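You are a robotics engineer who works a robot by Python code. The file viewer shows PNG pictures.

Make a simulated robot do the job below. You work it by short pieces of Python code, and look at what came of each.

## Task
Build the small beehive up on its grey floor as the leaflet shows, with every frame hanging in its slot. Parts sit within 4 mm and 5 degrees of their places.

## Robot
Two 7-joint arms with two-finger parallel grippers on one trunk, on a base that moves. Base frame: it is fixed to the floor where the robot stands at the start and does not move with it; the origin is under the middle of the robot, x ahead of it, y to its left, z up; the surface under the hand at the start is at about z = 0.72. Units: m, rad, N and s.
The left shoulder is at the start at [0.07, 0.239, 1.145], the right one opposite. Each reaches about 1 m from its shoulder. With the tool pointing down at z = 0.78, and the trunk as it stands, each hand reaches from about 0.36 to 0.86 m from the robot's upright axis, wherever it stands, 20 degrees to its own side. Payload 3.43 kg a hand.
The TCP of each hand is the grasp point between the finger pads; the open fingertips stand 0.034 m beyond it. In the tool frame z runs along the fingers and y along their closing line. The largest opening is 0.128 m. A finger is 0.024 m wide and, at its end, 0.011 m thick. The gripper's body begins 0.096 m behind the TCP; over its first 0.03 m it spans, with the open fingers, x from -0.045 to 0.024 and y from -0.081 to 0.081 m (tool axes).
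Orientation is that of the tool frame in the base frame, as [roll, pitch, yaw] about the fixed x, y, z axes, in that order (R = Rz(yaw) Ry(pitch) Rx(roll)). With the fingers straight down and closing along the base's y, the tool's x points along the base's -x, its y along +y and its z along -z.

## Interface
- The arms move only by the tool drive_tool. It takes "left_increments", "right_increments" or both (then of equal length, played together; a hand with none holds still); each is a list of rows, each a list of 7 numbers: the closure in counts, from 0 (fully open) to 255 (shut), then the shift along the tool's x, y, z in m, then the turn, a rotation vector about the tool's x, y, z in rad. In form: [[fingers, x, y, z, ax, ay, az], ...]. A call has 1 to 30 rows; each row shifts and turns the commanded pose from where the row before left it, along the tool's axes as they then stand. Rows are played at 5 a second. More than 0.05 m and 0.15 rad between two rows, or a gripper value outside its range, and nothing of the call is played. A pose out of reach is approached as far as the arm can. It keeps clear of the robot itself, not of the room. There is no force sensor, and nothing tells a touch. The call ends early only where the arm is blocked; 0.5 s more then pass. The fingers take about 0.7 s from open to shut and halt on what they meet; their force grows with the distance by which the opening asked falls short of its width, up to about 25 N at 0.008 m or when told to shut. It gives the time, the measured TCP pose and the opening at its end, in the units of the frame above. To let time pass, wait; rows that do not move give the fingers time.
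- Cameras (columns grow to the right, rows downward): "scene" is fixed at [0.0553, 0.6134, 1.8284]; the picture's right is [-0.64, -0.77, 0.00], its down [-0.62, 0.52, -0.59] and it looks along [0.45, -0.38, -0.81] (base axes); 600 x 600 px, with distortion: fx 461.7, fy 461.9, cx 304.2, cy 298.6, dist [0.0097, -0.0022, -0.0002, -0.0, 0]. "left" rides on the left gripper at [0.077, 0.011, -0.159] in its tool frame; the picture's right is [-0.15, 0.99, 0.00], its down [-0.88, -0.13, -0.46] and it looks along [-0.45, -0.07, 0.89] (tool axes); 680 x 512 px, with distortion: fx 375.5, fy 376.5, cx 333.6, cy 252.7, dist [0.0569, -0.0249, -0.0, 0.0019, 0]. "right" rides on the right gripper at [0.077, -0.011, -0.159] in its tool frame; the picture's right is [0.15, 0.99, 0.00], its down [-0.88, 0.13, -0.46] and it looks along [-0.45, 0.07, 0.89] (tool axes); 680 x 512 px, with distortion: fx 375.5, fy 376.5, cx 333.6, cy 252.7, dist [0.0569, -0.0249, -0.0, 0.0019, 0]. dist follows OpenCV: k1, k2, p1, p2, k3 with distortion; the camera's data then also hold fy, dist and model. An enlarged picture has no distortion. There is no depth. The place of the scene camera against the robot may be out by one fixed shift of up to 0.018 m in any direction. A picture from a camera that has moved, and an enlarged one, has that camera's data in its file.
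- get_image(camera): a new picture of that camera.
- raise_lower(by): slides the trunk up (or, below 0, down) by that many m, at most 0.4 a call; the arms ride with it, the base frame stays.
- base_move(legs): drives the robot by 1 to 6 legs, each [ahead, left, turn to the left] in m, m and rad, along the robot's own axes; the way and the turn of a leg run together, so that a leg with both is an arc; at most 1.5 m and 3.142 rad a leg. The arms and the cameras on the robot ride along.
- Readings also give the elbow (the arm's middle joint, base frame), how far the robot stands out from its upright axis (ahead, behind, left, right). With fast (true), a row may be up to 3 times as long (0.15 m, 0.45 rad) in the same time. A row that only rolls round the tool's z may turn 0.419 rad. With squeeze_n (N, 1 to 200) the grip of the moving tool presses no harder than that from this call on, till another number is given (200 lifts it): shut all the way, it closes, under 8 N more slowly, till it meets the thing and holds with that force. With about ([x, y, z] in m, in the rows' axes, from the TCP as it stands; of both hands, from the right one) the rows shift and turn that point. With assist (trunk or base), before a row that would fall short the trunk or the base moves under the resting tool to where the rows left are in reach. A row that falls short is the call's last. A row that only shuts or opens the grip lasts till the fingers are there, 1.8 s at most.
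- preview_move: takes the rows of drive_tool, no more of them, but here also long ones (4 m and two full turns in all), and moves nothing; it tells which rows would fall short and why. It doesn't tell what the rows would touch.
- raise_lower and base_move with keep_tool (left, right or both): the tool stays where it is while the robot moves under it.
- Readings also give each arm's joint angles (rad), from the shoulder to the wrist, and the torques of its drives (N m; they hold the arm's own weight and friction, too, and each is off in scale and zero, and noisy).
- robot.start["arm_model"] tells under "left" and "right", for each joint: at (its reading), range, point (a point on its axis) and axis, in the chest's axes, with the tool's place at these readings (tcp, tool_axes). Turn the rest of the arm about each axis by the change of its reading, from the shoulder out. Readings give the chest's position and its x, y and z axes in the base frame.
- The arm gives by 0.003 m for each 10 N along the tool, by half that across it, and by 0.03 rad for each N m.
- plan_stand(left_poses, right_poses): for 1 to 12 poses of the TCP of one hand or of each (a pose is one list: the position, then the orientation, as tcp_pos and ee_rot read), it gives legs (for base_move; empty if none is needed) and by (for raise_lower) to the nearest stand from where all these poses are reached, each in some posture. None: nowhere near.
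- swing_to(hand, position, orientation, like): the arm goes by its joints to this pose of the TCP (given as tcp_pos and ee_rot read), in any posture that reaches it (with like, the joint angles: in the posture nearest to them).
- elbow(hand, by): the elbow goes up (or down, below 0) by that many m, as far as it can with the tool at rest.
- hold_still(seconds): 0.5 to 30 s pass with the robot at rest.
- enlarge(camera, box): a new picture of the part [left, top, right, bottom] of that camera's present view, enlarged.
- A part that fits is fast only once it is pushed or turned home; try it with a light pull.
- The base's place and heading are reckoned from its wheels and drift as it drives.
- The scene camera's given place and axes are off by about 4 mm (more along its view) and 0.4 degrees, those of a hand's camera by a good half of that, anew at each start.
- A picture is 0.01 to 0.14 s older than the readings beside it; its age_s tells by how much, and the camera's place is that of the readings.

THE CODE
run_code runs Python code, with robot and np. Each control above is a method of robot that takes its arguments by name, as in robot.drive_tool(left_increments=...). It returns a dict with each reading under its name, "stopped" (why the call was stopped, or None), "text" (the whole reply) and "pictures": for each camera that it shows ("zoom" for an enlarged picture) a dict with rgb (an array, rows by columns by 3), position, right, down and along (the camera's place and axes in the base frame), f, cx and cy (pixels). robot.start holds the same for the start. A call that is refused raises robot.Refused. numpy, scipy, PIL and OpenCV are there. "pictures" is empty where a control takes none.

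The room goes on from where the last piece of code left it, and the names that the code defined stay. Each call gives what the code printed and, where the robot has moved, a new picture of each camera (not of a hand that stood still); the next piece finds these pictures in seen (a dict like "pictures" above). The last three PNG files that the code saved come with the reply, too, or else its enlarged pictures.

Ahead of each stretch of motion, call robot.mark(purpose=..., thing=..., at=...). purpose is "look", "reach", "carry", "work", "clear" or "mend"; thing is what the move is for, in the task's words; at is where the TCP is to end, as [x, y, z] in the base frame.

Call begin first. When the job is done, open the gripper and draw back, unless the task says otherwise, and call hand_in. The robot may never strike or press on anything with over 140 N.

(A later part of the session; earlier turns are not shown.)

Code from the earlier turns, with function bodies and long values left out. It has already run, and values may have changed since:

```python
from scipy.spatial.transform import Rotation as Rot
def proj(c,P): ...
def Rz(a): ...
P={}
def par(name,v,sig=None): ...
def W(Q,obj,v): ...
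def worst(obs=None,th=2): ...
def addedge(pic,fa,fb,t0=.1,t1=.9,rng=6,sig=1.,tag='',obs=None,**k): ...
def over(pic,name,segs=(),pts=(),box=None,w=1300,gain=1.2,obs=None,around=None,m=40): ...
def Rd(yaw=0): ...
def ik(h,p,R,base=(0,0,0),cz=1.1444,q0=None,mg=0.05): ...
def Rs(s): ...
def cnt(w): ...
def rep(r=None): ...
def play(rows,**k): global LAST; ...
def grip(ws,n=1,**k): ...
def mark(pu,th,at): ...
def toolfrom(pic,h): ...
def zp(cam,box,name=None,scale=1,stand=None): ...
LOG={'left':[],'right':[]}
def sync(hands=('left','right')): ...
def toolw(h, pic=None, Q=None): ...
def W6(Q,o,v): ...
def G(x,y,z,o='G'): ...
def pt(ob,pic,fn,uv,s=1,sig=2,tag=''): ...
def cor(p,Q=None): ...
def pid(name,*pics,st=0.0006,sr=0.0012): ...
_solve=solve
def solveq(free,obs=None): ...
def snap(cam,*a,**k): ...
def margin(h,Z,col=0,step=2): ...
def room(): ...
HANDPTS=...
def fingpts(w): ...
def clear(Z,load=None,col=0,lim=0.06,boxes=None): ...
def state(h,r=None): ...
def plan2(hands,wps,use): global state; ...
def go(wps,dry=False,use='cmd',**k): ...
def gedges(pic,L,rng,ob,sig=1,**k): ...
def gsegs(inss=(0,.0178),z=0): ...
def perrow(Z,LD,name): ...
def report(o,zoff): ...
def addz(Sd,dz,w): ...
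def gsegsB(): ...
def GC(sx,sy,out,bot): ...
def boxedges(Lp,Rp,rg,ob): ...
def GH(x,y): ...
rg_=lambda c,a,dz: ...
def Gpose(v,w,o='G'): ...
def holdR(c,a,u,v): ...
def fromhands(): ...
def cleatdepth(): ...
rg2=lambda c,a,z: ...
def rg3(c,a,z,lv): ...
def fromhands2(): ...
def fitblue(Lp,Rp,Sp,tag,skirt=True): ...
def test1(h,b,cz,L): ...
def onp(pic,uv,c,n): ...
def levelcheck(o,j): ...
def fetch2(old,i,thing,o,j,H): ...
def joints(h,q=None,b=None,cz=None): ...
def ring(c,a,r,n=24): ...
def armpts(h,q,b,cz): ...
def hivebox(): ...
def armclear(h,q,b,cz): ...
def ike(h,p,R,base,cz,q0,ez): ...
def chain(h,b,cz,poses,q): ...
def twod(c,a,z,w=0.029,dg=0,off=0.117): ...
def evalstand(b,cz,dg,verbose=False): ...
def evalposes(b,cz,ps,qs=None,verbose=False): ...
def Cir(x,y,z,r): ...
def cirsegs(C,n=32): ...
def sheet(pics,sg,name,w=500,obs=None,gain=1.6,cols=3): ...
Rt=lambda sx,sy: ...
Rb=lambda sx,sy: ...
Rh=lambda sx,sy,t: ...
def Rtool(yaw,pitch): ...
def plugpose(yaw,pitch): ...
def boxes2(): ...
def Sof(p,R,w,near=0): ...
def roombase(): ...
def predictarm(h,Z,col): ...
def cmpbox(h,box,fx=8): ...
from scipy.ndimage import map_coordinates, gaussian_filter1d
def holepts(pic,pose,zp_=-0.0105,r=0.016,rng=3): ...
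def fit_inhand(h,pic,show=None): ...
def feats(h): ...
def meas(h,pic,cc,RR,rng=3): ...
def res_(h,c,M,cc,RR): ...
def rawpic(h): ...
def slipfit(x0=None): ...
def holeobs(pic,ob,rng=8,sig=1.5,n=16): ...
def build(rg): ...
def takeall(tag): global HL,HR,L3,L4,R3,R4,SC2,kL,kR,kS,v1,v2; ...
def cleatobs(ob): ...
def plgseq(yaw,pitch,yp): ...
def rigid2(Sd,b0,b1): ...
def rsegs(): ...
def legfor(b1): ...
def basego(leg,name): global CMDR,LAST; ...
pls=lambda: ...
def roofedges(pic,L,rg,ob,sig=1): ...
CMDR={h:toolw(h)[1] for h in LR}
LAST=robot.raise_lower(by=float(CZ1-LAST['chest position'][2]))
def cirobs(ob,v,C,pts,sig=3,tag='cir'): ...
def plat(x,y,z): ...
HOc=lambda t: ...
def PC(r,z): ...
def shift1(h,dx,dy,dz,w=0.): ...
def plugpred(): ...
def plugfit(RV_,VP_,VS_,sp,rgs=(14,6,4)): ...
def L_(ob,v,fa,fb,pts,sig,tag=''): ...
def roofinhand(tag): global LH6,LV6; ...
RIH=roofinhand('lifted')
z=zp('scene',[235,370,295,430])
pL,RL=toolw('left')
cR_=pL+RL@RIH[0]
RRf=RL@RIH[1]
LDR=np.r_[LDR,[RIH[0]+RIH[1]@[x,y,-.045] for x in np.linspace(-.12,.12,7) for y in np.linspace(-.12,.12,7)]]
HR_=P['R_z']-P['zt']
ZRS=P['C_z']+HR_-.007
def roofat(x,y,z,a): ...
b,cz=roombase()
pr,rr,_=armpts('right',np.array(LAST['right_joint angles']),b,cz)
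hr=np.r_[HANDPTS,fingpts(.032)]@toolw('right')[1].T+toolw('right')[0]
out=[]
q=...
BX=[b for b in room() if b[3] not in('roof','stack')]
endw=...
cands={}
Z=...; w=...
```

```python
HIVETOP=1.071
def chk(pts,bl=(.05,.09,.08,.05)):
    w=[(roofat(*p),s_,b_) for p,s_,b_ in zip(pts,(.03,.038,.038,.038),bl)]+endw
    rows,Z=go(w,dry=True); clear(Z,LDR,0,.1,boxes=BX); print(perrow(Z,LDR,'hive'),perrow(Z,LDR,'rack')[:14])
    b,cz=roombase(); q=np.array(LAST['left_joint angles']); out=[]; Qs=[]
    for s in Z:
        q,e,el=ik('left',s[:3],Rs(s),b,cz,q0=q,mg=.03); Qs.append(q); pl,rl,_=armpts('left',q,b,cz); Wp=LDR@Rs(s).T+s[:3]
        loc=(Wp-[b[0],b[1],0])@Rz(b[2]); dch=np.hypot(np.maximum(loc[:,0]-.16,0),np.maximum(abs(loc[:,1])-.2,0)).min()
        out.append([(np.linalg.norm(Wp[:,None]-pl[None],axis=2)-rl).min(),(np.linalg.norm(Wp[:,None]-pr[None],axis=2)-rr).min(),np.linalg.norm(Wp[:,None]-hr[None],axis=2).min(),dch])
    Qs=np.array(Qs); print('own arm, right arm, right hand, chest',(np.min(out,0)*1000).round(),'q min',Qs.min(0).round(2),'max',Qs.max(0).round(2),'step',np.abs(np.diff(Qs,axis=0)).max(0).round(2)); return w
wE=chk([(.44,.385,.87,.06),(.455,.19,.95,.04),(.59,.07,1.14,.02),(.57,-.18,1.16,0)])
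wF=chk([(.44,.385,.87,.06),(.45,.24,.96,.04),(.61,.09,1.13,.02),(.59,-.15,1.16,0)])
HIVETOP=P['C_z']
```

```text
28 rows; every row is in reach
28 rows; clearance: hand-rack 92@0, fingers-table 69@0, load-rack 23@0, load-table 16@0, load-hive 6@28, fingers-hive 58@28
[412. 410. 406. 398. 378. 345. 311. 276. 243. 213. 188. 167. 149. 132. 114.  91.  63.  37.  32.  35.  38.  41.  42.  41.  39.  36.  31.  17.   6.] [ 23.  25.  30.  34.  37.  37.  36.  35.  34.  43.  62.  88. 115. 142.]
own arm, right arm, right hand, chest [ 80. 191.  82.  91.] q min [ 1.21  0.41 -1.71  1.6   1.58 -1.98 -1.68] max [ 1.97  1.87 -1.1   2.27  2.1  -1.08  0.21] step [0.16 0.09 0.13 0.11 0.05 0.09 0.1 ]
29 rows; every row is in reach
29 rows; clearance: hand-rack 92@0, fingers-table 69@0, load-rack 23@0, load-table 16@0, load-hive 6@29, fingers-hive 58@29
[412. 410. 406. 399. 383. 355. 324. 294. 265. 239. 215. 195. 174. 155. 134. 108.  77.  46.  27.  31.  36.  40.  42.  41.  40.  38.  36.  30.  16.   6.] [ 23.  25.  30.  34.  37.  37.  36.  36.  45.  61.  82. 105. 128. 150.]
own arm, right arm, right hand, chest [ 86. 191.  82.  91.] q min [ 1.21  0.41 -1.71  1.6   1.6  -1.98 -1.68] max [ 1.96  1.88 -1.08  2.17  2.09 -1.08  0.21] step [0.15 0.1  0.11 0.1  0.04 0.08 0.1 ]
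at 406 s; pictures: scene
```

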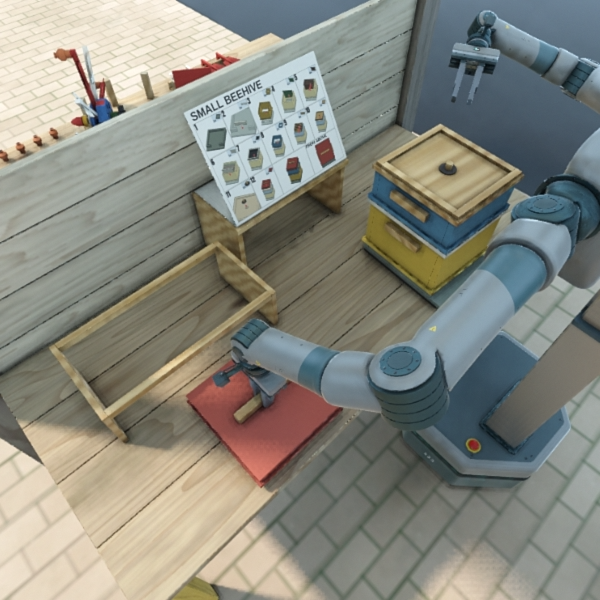

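```python
HIVETOP=1.071
w=chk([(.44,.385,.87,.06),(.452,.2,.955,.04),(.59,.085,1.15,.02),(.57,-.18,1.162,0)]); HIVETOP=P['C_z']
rows,Z=plan2(['left'],w,'cmd'); assert len(Z)<=31 and 'every row is in reach' in robot.preview_move(left_increments=rows['left'])['text']
mark('carry','roof',roofat(P['C_x'],P['C_y'],ZRS,P['C_a'])['left']); go(w); rep()
RIH=roofinhand('hover')
def predroof():
    pL,RL=toolw('left'); c=pL+RL@RIH[0]; Rr=RL@RIH[1]; a=np.arctan2(Rr[1,0],Rr[0,0]); u,v,_=Rot.from_matrix(Rr@Rz(-a)).as_rotvec()
    for k,x,s_ in zip('xyzauv',(*c,a,u,v),(.004,.004,.006,.01,.01,.01)): par('T_'+k,x,s_)
    print('roof predicted',c.round(4),round(a,4),round(u,4),round(v,4))
predroof()
par('rH',HR_,.003)
Tt=lambda sx,sy:(lambda Q:W6(Q,'T',[sx*Q['rx'],sy*Q['ry'],0])); Tb=lambda sx,sy:(lambda Q:W6(Q,'T',[sx*(Q['hx']+Q['sk']),sy*(Q['hy']+Q['sk']),-Q['rH']]))
def tsegs():
    C=[(-1,-1),(1,-1),(1,1),(-1,1)]; return [(F(*C[i])(P),F(*C[(i+1)%4])(P)) for F in(Tt,Tb) for i in range(4)]
RV9=snap('right',[100,0,520,240],(2,2),3); SC9=snap('scene',[350,95,540,285],(2,2),6)
over(RV9,'a.png',w=1400,gain=1.3); over(RV9,'b.png',gsegs((0,))+tsegs(),w=1400,gain=1.3); over(SC9,'c.png',gsegs((0,))+tsegs(),w=1100,gain=1.1);
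```

```text
29 rows; every row is in reach
29 rows; clearance: hand-rack 92@0, fingers-table 69@0, load-rack 23@0, load-table 16@0, load-hive 6@29, fingers-hive 58@29
[412. 410. 406. 399. 382. 351. 318. 285. 254. 225. 201. 181. 164. 148. 132. 112.  87.  61.  41.  40.  41.  43.  44.  44.  42.  40.  37.  30.  16.   6.] [ 23.  25.  30.  34.  37.  38.  37.  36.  38.  47.  66.  91. 118. 145.]
own arm, right arm, right hand, chest [ 85. 191.  82.  91.] q min [ 1.21  0.42 -1.71  1.6   1.59 -1.98 -1.68] max [ 2.02  1.87 -1.08  2.24  2.11 -1.08  0.19] step [0.19 0.09 0.16 0.1  0.05 0.09 0.1 ]
29 rows left err [ 3.1  1.9 -1.5  2.5  1.7  4.4] w 0.0218
left [ 0.5452 -0.2886  1.1618 -1.5689  0.0028  0.0031] w 0.0218 q [ 2.04  0.43 -1.48  2.18  2.09 -1.55  0.17] el [0.57 0.06 1.39]
right [ 0.7062 -0.5446  1.094  -1.0532  1.0781  0.612 ] w 0.0321 q [ 1.11  0.83 -0.88  1.51 -0.66  1.64 -1.28] el [ 0.52 -0.87  1.08]
t 412.5 base [0.1544, -0.3442, 0.033] chest [0.1601, -0.3455, 1.2027] stopped None
hover roof in hand mm,mrad [0.9, 0.3, -9.3, -0.8, 0.1, -2.1] w 0.0218 5
roof predicted [ 0.546  -0.2881  1.116 ] -0.0002 0.002 0.0032
at 413 s; pictures: scene, left, a.png, b.png, c.png
```

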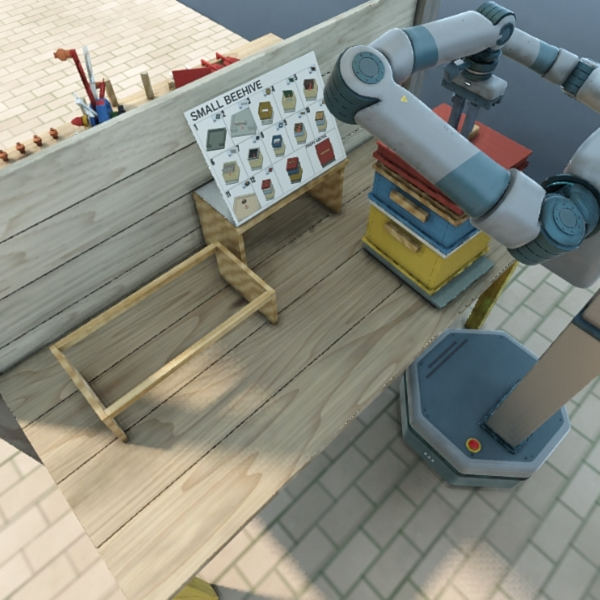

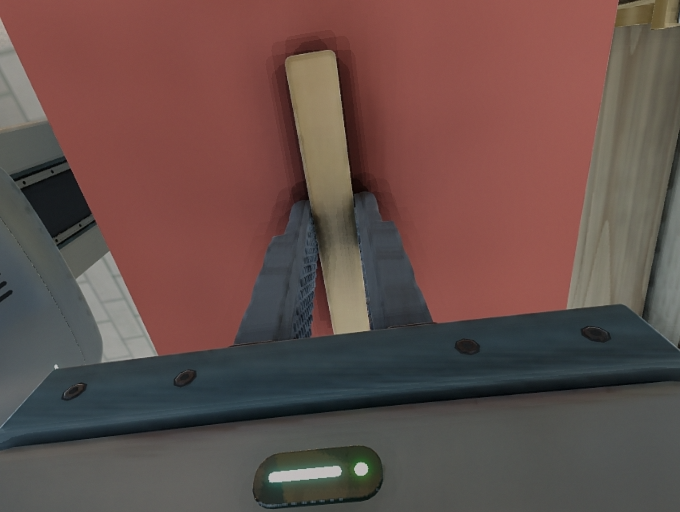

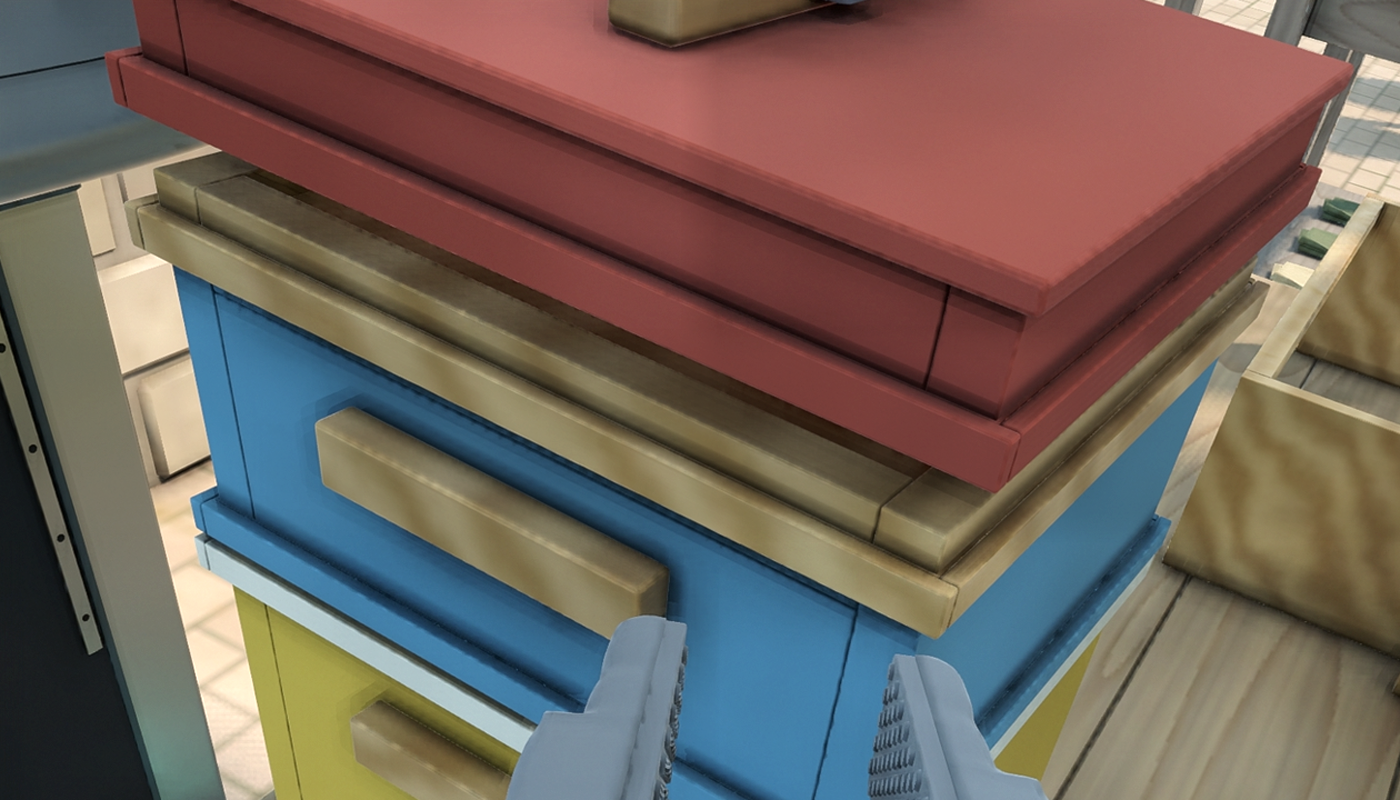

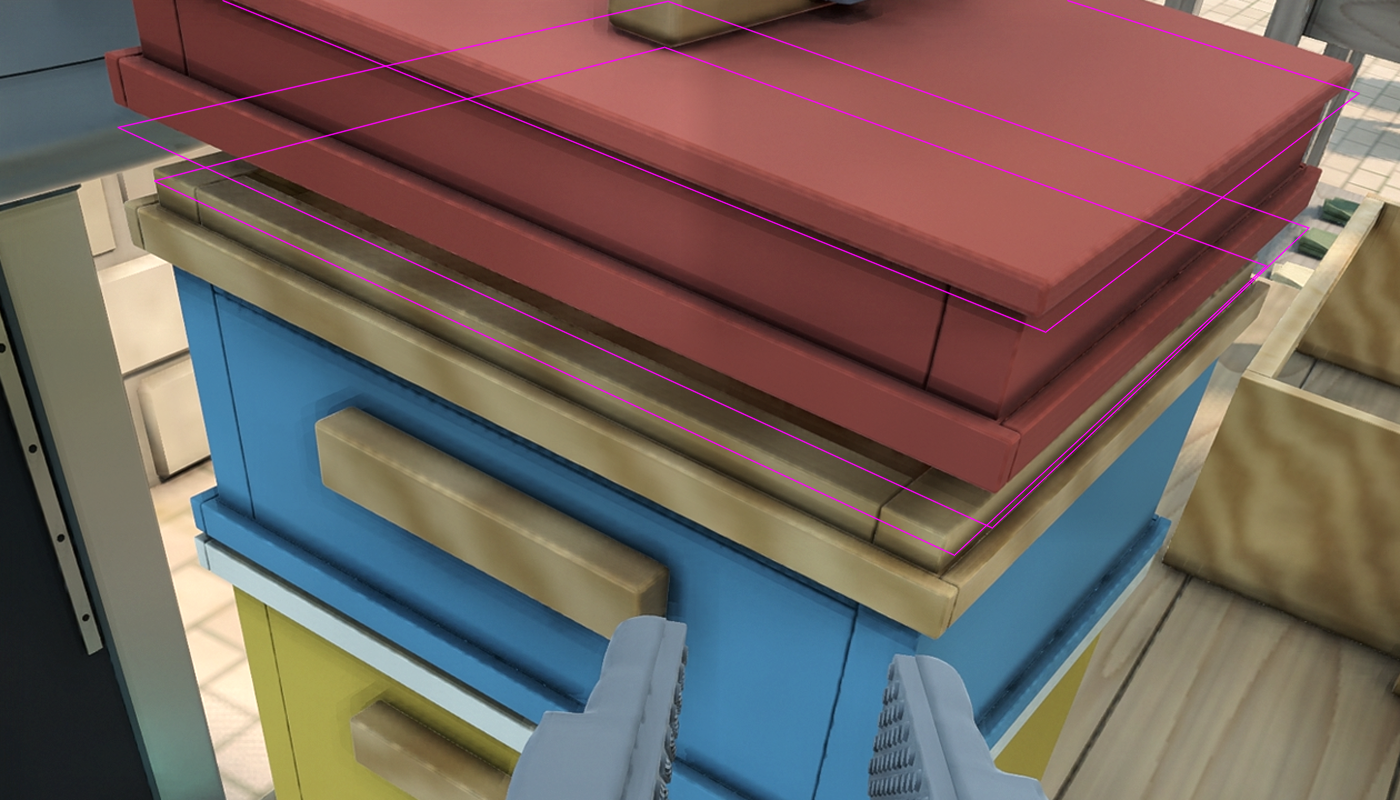

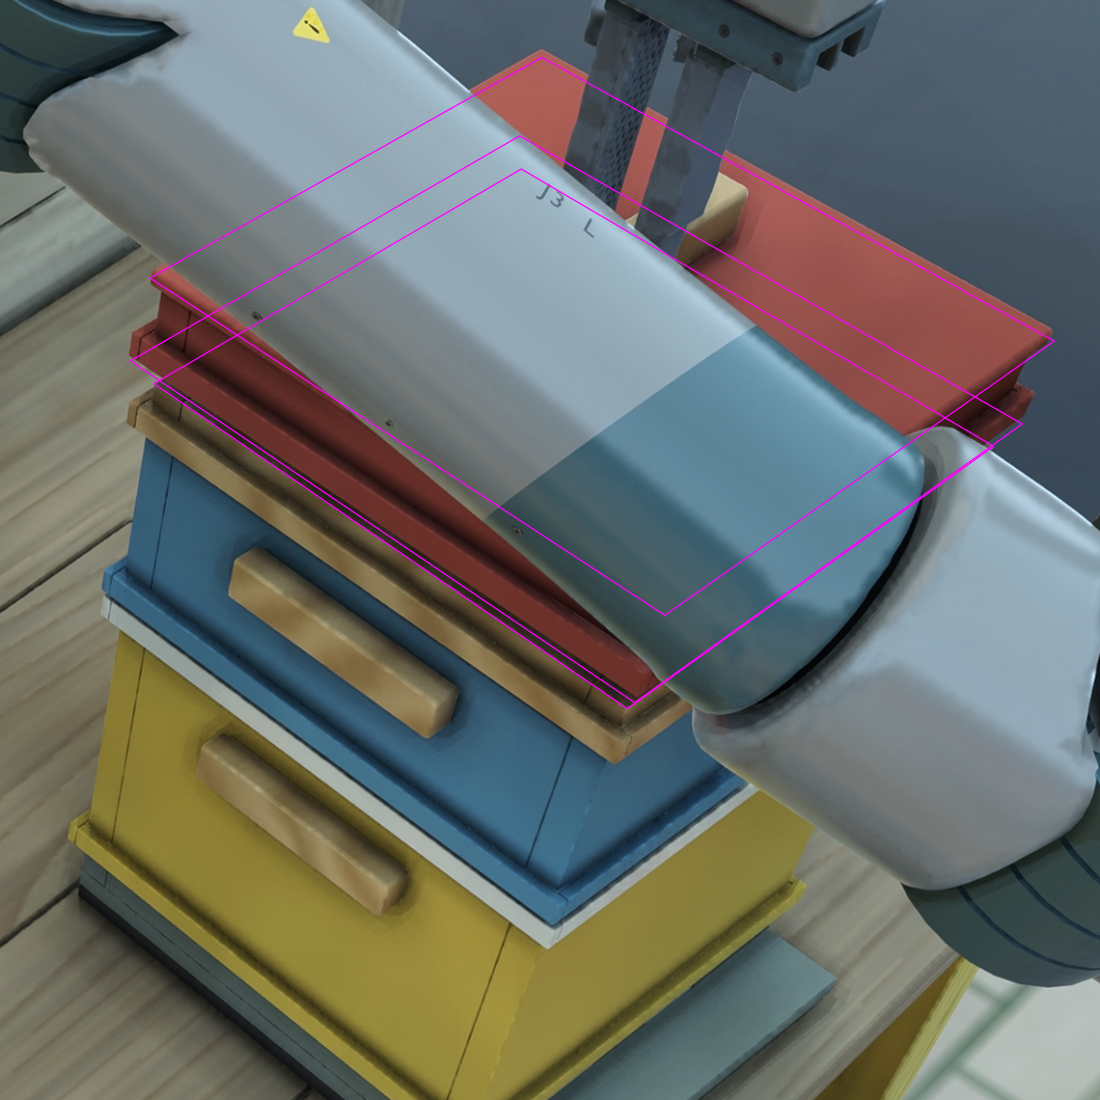

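```python
par('cb',.023,.0007); par('skh',.015,.001); par('sk2',P['sk'],.0005)
def Cb(sx,sy,up=0): return lambda Q:W(Q,'C',[sx*(Q['hx']+Q['sk2']),sy*(Q['hy']+Q['sk2']),Q['C_z']-Q['cb']+up*Q['skh']])
def Tb(sx,sy,up=0): return lambda Q:W6(Q,'T',[sx*(Q['hx']+Q['sk2']),sy*(Q['hy']+Q['sk2']),-Q['rH']+up*Q['skh']])
def Cw(x,sy,z): return lambda Q:W(Q,'C',[x,sy*Q['hy'],Q['C_z']+z])
def Tw(x,sy,z): return lambda Q:W6(Q,'T',[x,sy*Q['hy'],-Q['rH']+z])
TK=['T_'+k for k in 'xyzauv']
V9=over(RV9,'tmp.png',w=1400,gain=1.3); kR=pid('RV9',RV9,V9,st=.003,sr=.003); kS=pid('SC9',SC9,st=.0005,sr=.0001)
ob0=[]
for f,uv in((Tb(1,-1),(995,491)),(Tb(-1,-1),(115,103)),(Tt(1,-1),(1046,287)),(Tt(1,1),(1355,65)),(Cb(1,-1),(937,639)),(Cb(-1,-1),(133,243)),(Cb(1,1),(1257,318)),(Tb(1,1),(1305,205)),(G(P['hx'],-P['hy'],0),(948,540)),(G(-P['hx'],-P['hy'],0),(155,168))): pt(ob0,V9,f,uv,1,3)
solveq(TK+kR,ob0); worst(ob0)
def seam(pic,fa,fb,ob,rng=5,sig=.7,tag='seam'):
    c=cor(pic); im=pic['rgb'].astype(float).sum(2); a,b=proj(c,fa(P)),proj(c,fb(P)); d=(b-a)/np.linalg.norm(b-a); n=np.array([-d[1],d[0]]); s=np.arange(-rng-3,rng+3.01,.1)
    Gd=a+(b-a)*np.linspace(0,1,15)[None,:,None]+s[:,None,None]*n
    if Gd.min()<1 or Gd[...,0].max()>im.shape[1]-2 or Gd[...,1].max()>im.shape[0]-2: print('seam out'); return
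    pr=map_coordinates(im,[Gd[...,1],Gd[...,0]],order=1).mean(1); g=gaussian_filter1d(pr,8,order=2); g[:25]=0; g[-25:]=0; i=np.argmax(g)
    ob.append((pic,'l',(lambda Q:[fa(Q),fb(Q)]),((a+b)/2+s[i]*n)[None],sig,tag))
xs_=P['hx']-.018
def roofobs(RV_,SC_,rg,hover=True):
    ob=[]; E=lambda pic,fa,fb,t0,t1,tag,sig=1:addedge(pic,fa,fb,t0,t1,rg,sig,tag,ob)
    E(RV_,Tb(-1,-1),Tb(1,-1),.05,.95,'TbR'); E(RV_,Tb(1,-1),Tb(1,1),.05,.8,'TbB'); E(RV_,Cb(-1,-1),Cb(1,-1),.1,.95,'CbR'); E(RV_,Cb(1,-1),Cb(1,1),.05,.8,'CbB')
    E(RV_,Tt(-1,1),Tt(1,1),.75,.97,'TtL')
    for F,nm in((Tb,'T'),(Cb,'C')):
        addedge(RV_,F(-1,-1),F(-1,-1,1),.2,.8,rg,1.5,nm+'vert',ob,n=5); addedge(RV_,F(1,1),F(1,1,1),.2,.8,rg,1.5,nm+'vert2',ob,n=5)
    for x in(-xs_,xs_):
        seam(RV_,Tw(x,-1,.019),Tw(x,-1,.029),ob,rg)
        if hover: seam(RV_,Cw(x,-1,-.0015),Cw(x,-1,-.006),ob,rg)
    r2=min(rg,4)
    for fa,fb,t0,t1,tag in((Tb(-1,1),Tb(1,1),.05,.95,'sTbL'),(Cb(-1,1),Cb(1,1),.05,.9,'sCbL'),(Tt(-1,-1),Tt(1,-1),.03,.55,'sTtR'),(Tt(-1,-1),Tt(1,-1),.88,.98,'sTtR2'),(Tt(1,-1),Tt(1,1),.02,.14,'sTtB'),(Cb(-1,-1),Cb(-1,1),.86,.98,'sCbF')): addedge(SC_,fa,fb,t0,t1,r2,.7,tag,ob)
    for F,nm in((Tb,'T'),(Cb,'C')): addedge(SC_,F(1,1),F(1,1,1),.2,.8,r2,.8,'s'+nm+'vert',ob,n=5)
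    return ob
def roofrep():
    M=Rz(P['C_a']).T; c=W6(P,'T',[0,0,-P['rH']+.007]); print('seat offset mm',(M@(c-[P['C_x'],P['C_y'],P['C_z']])*1000).round(1),'yaw,u,v mrad',np.round(np.array([P['T_a']-P['C_a'],P['T_u'],P['T_v']])*1000,1))
for k,s_ in zip(('rx','ry'),(.001,.001)): par(k,P[k],s_)
for rg in(7,4,3):
    ob=roofobs(RV9,SC9,rg); gedges(RV9,[('R',0,0,.05,.9)],rg,ob,1.5); solveq(TK+kR+kS+['rH','cb','sk2','rx','ry'],ob+[(o[0],o[1],o[2],o[3],o[4]*2,o[5]) for o in ob0])
worst(ob); roofrep(); print([float(round(P[k]*1000,1)) for k in kR+kS])
def cbsegs():
    C=[(-1,-1),(1,-1),(1,1),(-1,1)]; return [(Cb(*C[i])(P),Cb(*C[(i+1)%4])(P)) for i in range(4)]
over(RV9,'b.png',cbsegs()+tsegs(),w=1400,gain=1.3,obs=ob); over(SC9,'c.png',cbsegs()+tsegs(),w=1300,gain=1.1,obs=ob,box=[100,20,1140,820]);
```

```text
rms 0.49 T_x=0.5451; T_y=-0.2871; T_z=1.1192; T_a=0.0047; T_u=-0.0001; T_v=-0.0027
rms 0.23 T_x=0.5464; T_y=-0.2873; T_z=1.1201; T_a=0.0045; T_u=0.0013; T_v=0.0024; rH=0.0439; cb=0.0228; sk2=0.0068; rx=0.1379; ry=0.1304
rms 0.25 T_x=0.5464; T_y=-0.2873; T_z=1.1201; T_a=0.0044; T_u=0.0012; T_v=0.0025; rH=0.0440; cb=0.0229; sk2=0.0068; rx=0.1379; ry=0.1303
rms 0.24 T_x=0.5464; T_y=-0.2873; T_z=1.1201; T_a=0.0044; T_u=0.0011; T_v=0.0025; rH=0.0439; cb=0.0229; sk2=0.0068; rx=0.1379; ry=0.1303
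seat offset mm [ 1.2  3.7 23.4] yaw,u,v mrad [7.2 1.1 2.5]
[3.6, -0.2, -2.7, -0.1, -2.0, -0.9, -0.1, 0.0, 0.1, 0.0, -0.2, -0.0]
at 413 s; pictures: tmp.png, b.png, c.png
```

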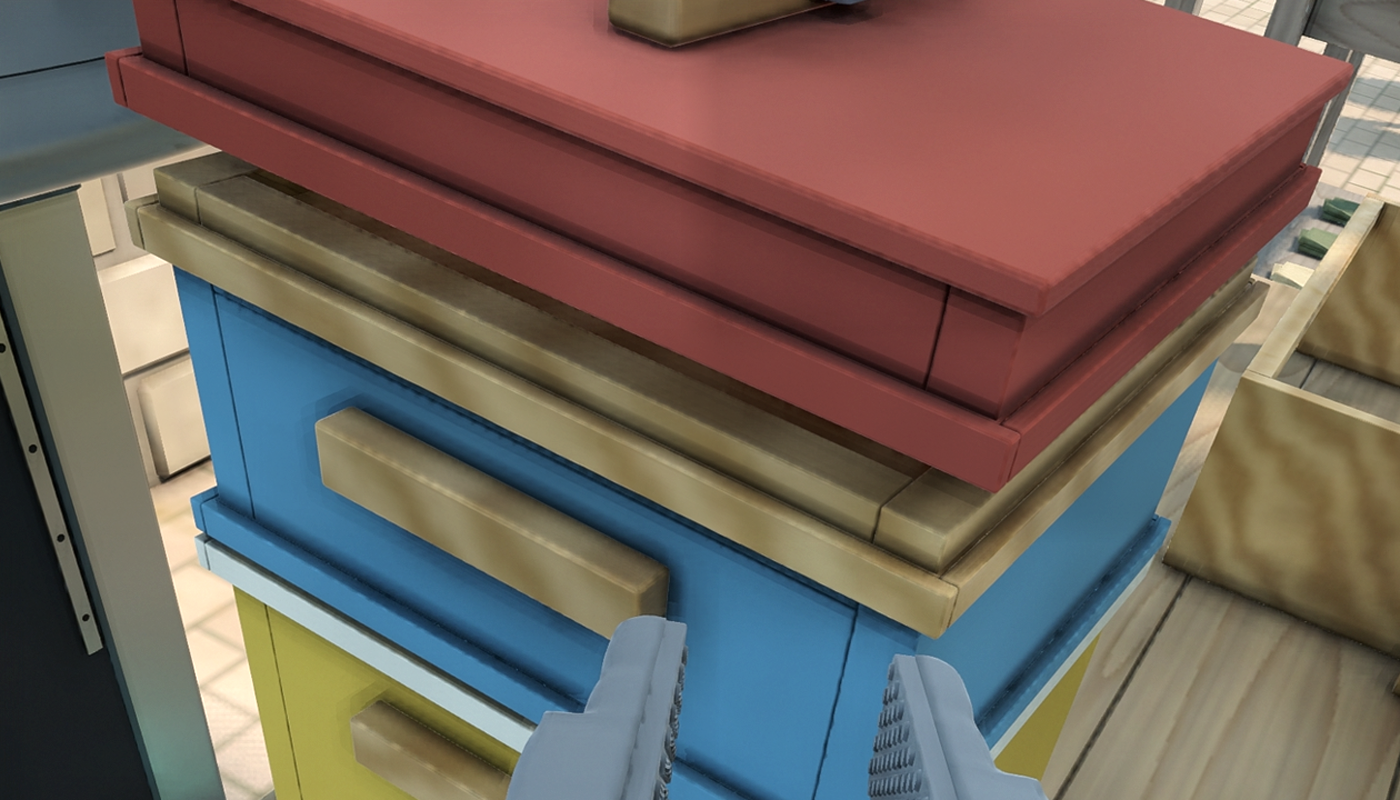

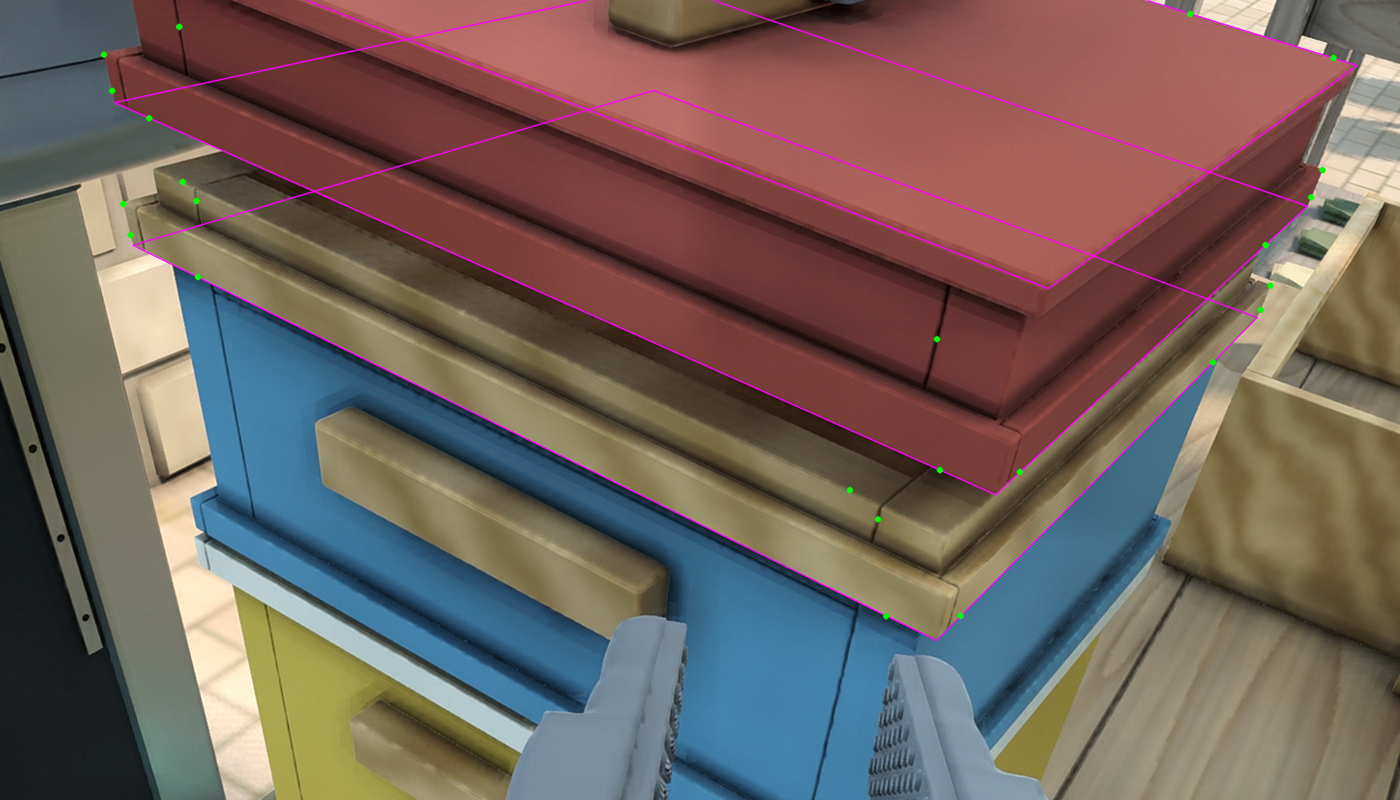

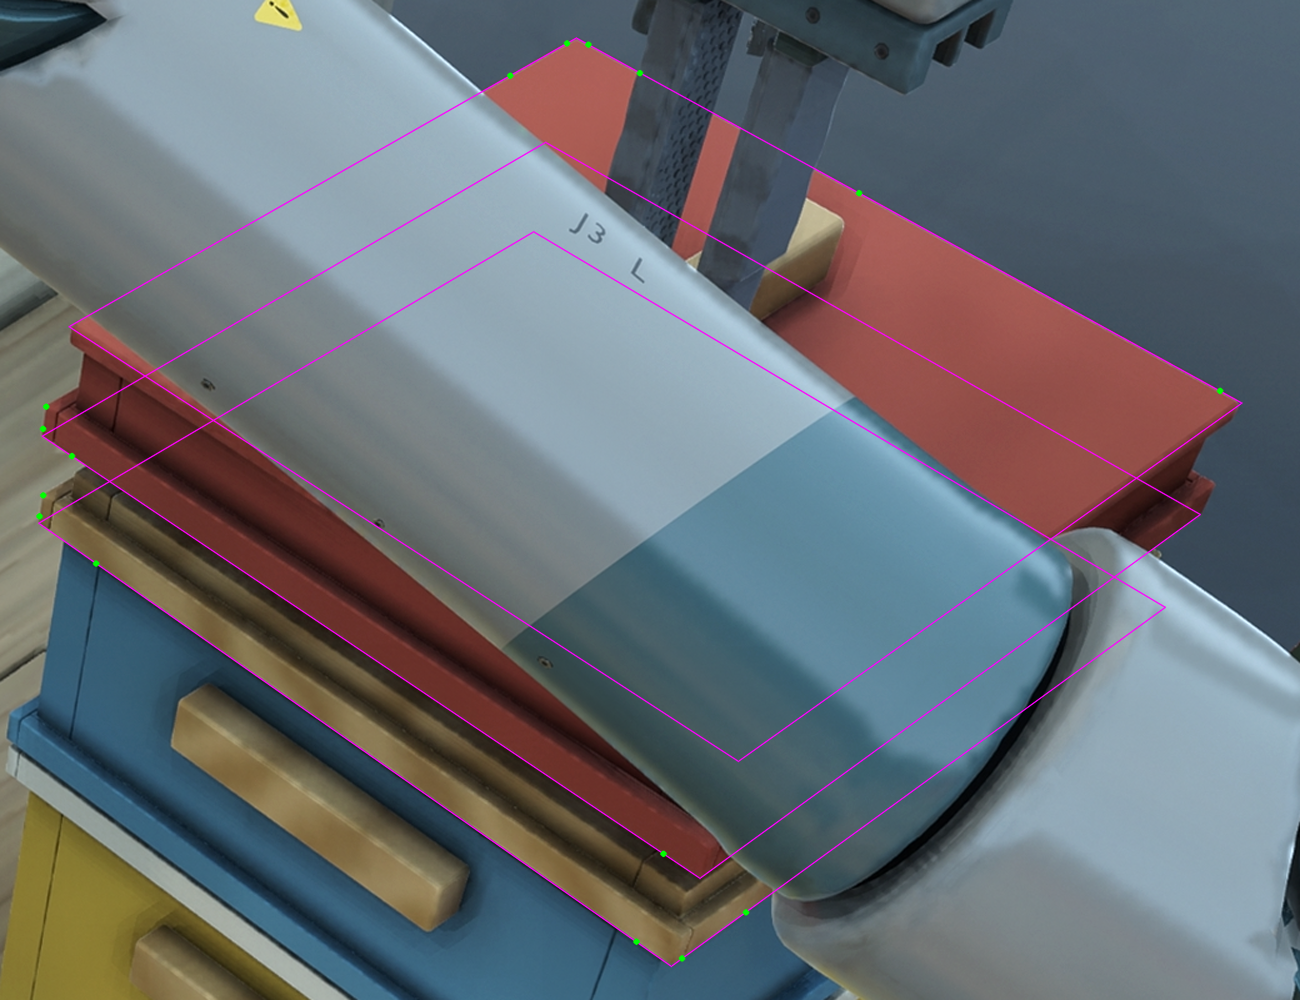

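```python
def roofmove(dx,dy,dz,da=0,du=0,dv=0):
    M=Rot.from_rotvec([du,dv,da]).as_matrix(); c=W6(P,'T',[0,0,-P['rH']]); p=state('left')[:3]
    return {'left':Sof(M@(p-c)+c+[dx,dy,dz],M@CMDR['left'],0.,-1.5)}
def roofmeas(tag,dT,hover=True):
    global RV9,SC9,kR,kS,ob
    old=[P[k] for k in kR]
    RV9=snap('right',[100,0,520,240],(2,2),3); SC9=snap('scene',[350,95,540,285],(2,2),6)
    kR=pid('RV'+tag,RV9,st=.003,sr=.003); kS=pid('SC'+tag,SC9,st=.0005,sr=.0001)
    for k,v in zip(kR,old): P[k]=v
    for k,d,s_ in zip(TK,dT,(.004,.004,.004,.01,.01,.01)): par(k,P[k]+d,s_)
    for k in('rH','cb','sk2','rx','ry'): par(k,P[k],.0003)
    for rg in(14,7,4,3):
        ob=roofobs(RV9,SC9,rg,hover); solveq(TK+kR+kS+['rH','cb','sk2','rx','ry'],ob)
    worst(ob); roofrep(); print([float(round(P[k]*1000,1)) for k in kR+kS])
    over(RV9,'b.png',cbsegs()+tsegs(),w=1400,gain=1.3,obs=ob); over(SC9,'c.png',cbsegs()+tsegs(),w=1100,gain=1.1,obs=ob,box=[100,20,1140,820])
s_a=state('left').copy()
go([(roofmove(-.0004,-.0033,-.012,-.0065,-.001,-.002),0.005,0)])
d=state('left')-s_a; print(d[:6]*1000)
roofmeas('10',d[:6])
```

```text
3 rows left err [-0.6  0.3  0.2  0.7 -1.3  0.1] w 0.0218
[ -1.2059  -2.8632 -11.7869  -7.5582  -3.5168  -4.9828]
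no edge scene sTvert
rms 0.16 T_x=0.5465; T_y=-0.2894; T_z=1.1081; T_a=-0.0039; T_u=-0.0034; T_v=-0.0038; rH=0.0440; cb=0.0228; sk2=0.0067; rx=0.1380; ry=0.1303
rms 0.17 T_x=0.5466; T_y=-0.2894; T_z=1.1081; T_a=-0.0043; T_u=-0.0032; T_v=-0.0038; rH=0.0439; cb=0.0228; sk2=0.0068; rx=0.1379; ry=0.1303
rms 0.17 T_x=0.5465; T_y=-0.2894; T_z=1.1081; T_a=-0.0043; T_u=-0.0032; T_v=-0.0038; rH=0.0439; cb=0.0228; sk2=0.0068; rx=0.1379; ry=0.1303
rms 0.16 T_x=0.5466; T_y=-0.2894; T_z=1.1081; T_a=-0.0043; T_u=-0.0031; T_v=-0.0038; rH=0.0439; cb=0.0228; sk2=0.0068; rx=0.1379; ry=0.1303
seat offset mm [ 1.6  1.4 11.4] yaw,u,v mrad [-1.4 -3.1 -3.8]
[3.7, -0.5, -2.4, 0.1, -1.9, -0.8, -0.1, 0.0, 0.0, 0.0, -0.2, -0.0]
at 413 s; pictures: scene, left, b.png, c.png
```

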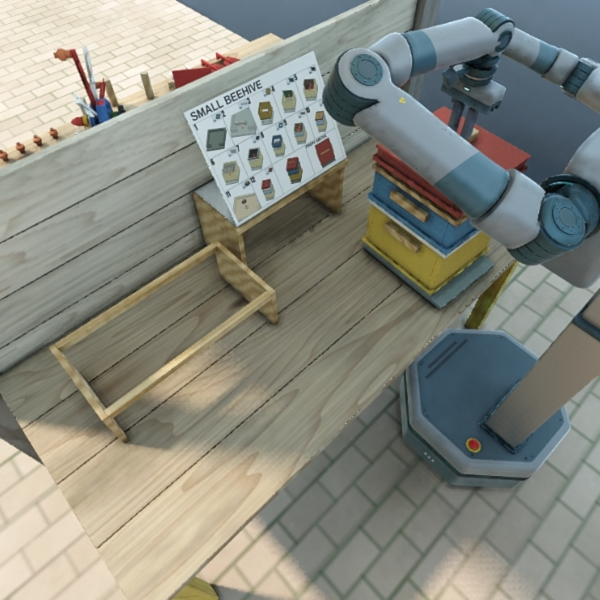

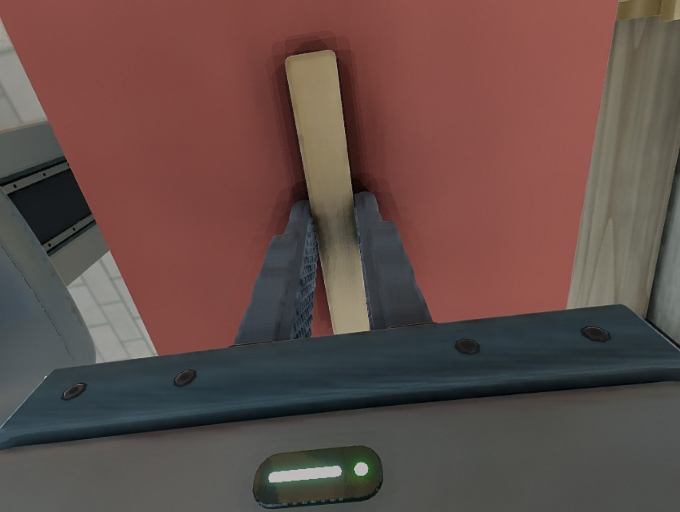

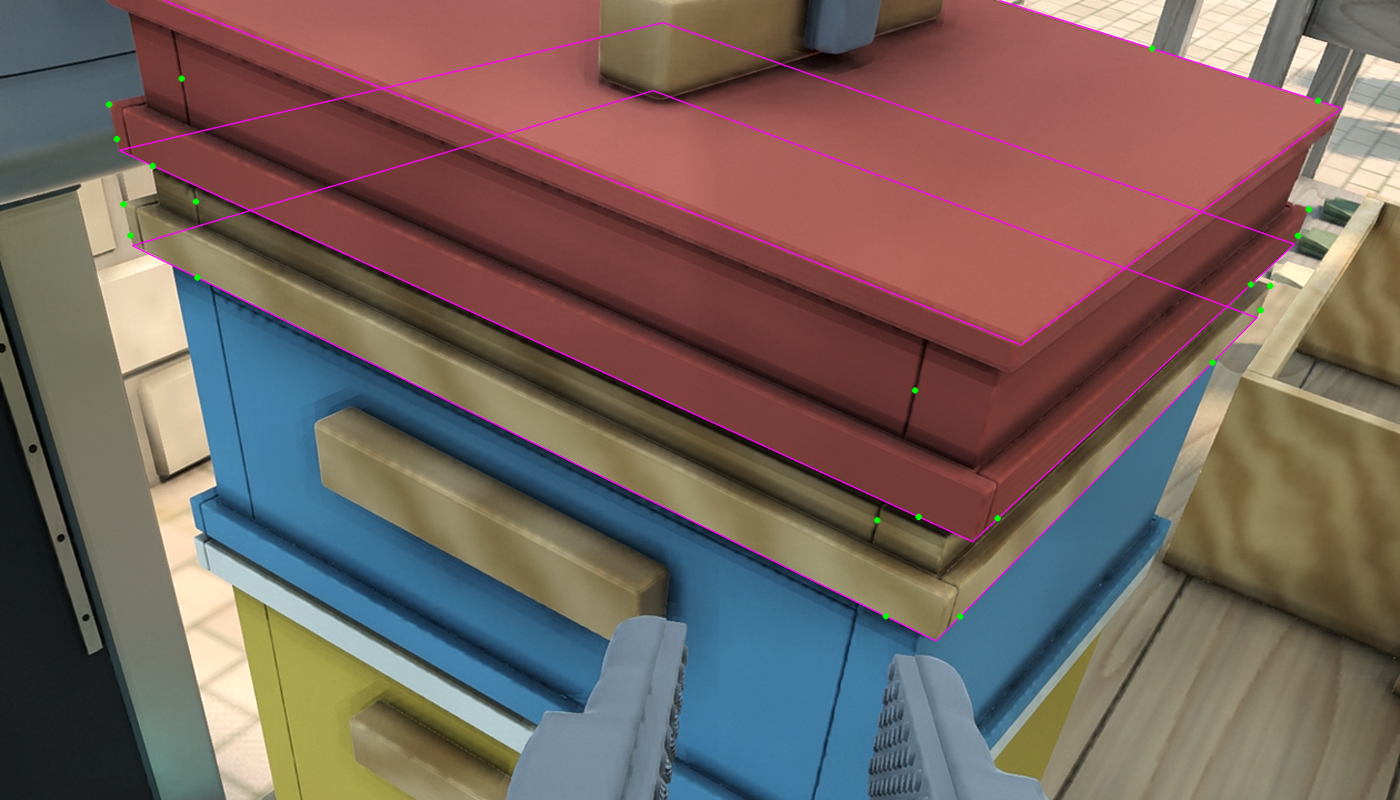

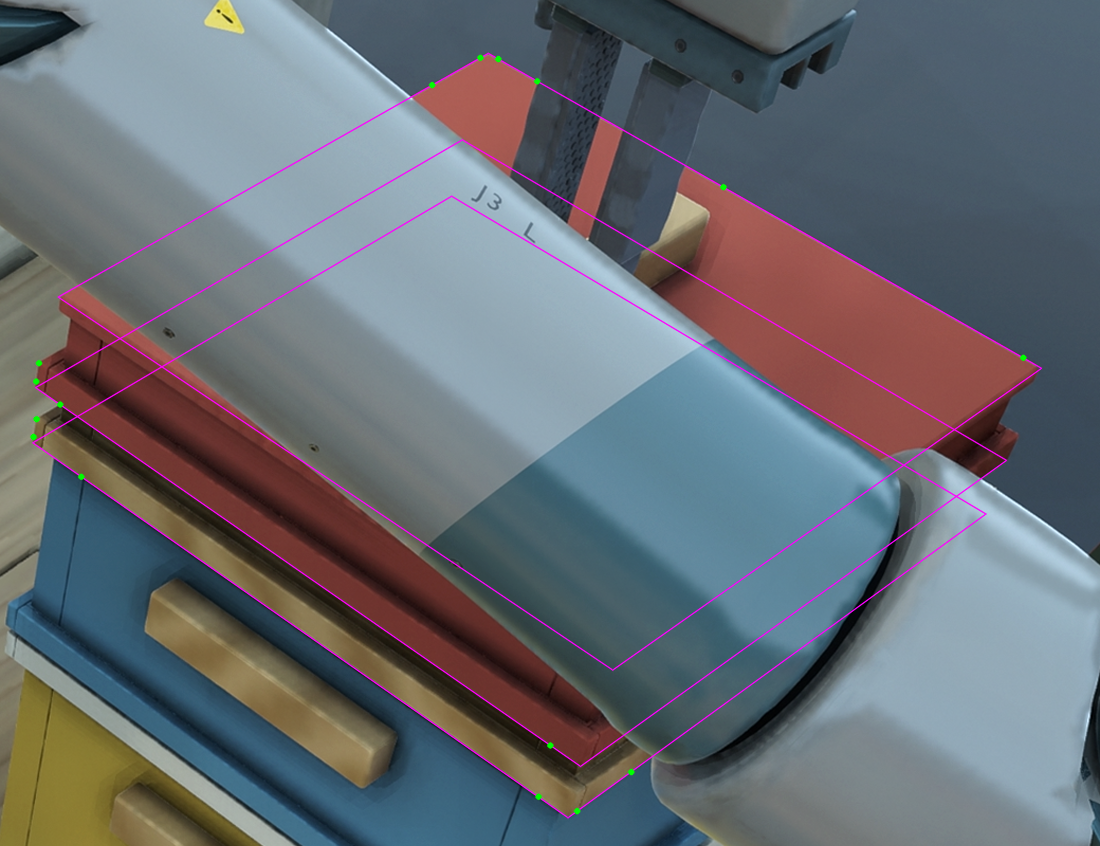

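```python
s_a=state('left').copy()
go([(roofmove(-.0019,-.0016,-.002,.001,.002,.002),0.002,0.0005),(roofmove(-.0019,-.0016,-.0145,.001,.002,.002),0.004,0)])
d=state('left')-s_a; print(d[:6]*1000); d[2]=max(d[2],-.0114)
roofmeas('11',d[:6],False)
```

```text
5 rows left err [-1.6  0.6  3.7 -1.  -0.4 -0. ] w 0.0218
[ -3.3521  -1.1666 -10.7744  -0.4681   2.5592   1.9187]
rms 1.47 T_x=0.5446; T_y=-0.2922; T_z=1.0969; T_a=-0.0045; T_u=0.0004; T_v=0.0011; rH=0.0439; cb=0.0227; sk2=0.0067; rx=0.1378; ry=0.1303
rms 1.33 T_x=0.5446; T_y=-0.2922; T_z=1.0969; T_a=-0.0048; T_u=0.0001; T_v=0.0012; rH=0.0440; cb=0.0228; sk2=0.0067; rx=0.1378; ry=0.1303
rms 0.22 T_x=0.5441; T_y=-0.2919; T_z=1.0971; T_a=-0.0036; T_u=0.0007; T_v=0.0004; rH=0.0439; cb=0.0227; sk2=0.0067; rx=0.1379; ry=0.1303
rms 0.16 T_x=0.5440; T_y=-0.2919; T_z=1.0971; T_a=-0.0035; T_u=0.0007; T_v=0.0003; rH=0.0439; cb=0.0227; sk2=0.0068; rx=0.1379; ry=0.1303
seat offset mm [-1.1 -0.9  0.3] yaw,u,v mrad [-0.6  0.7  0.3]
[3.9, -0.3, -2.4, 0.1, -1.9, -0.6, -0.1, 0.0, 0.0, 0.0, -0.1, -0.0]
at 415 s; pictures: scene, left, b.png, c.png
```

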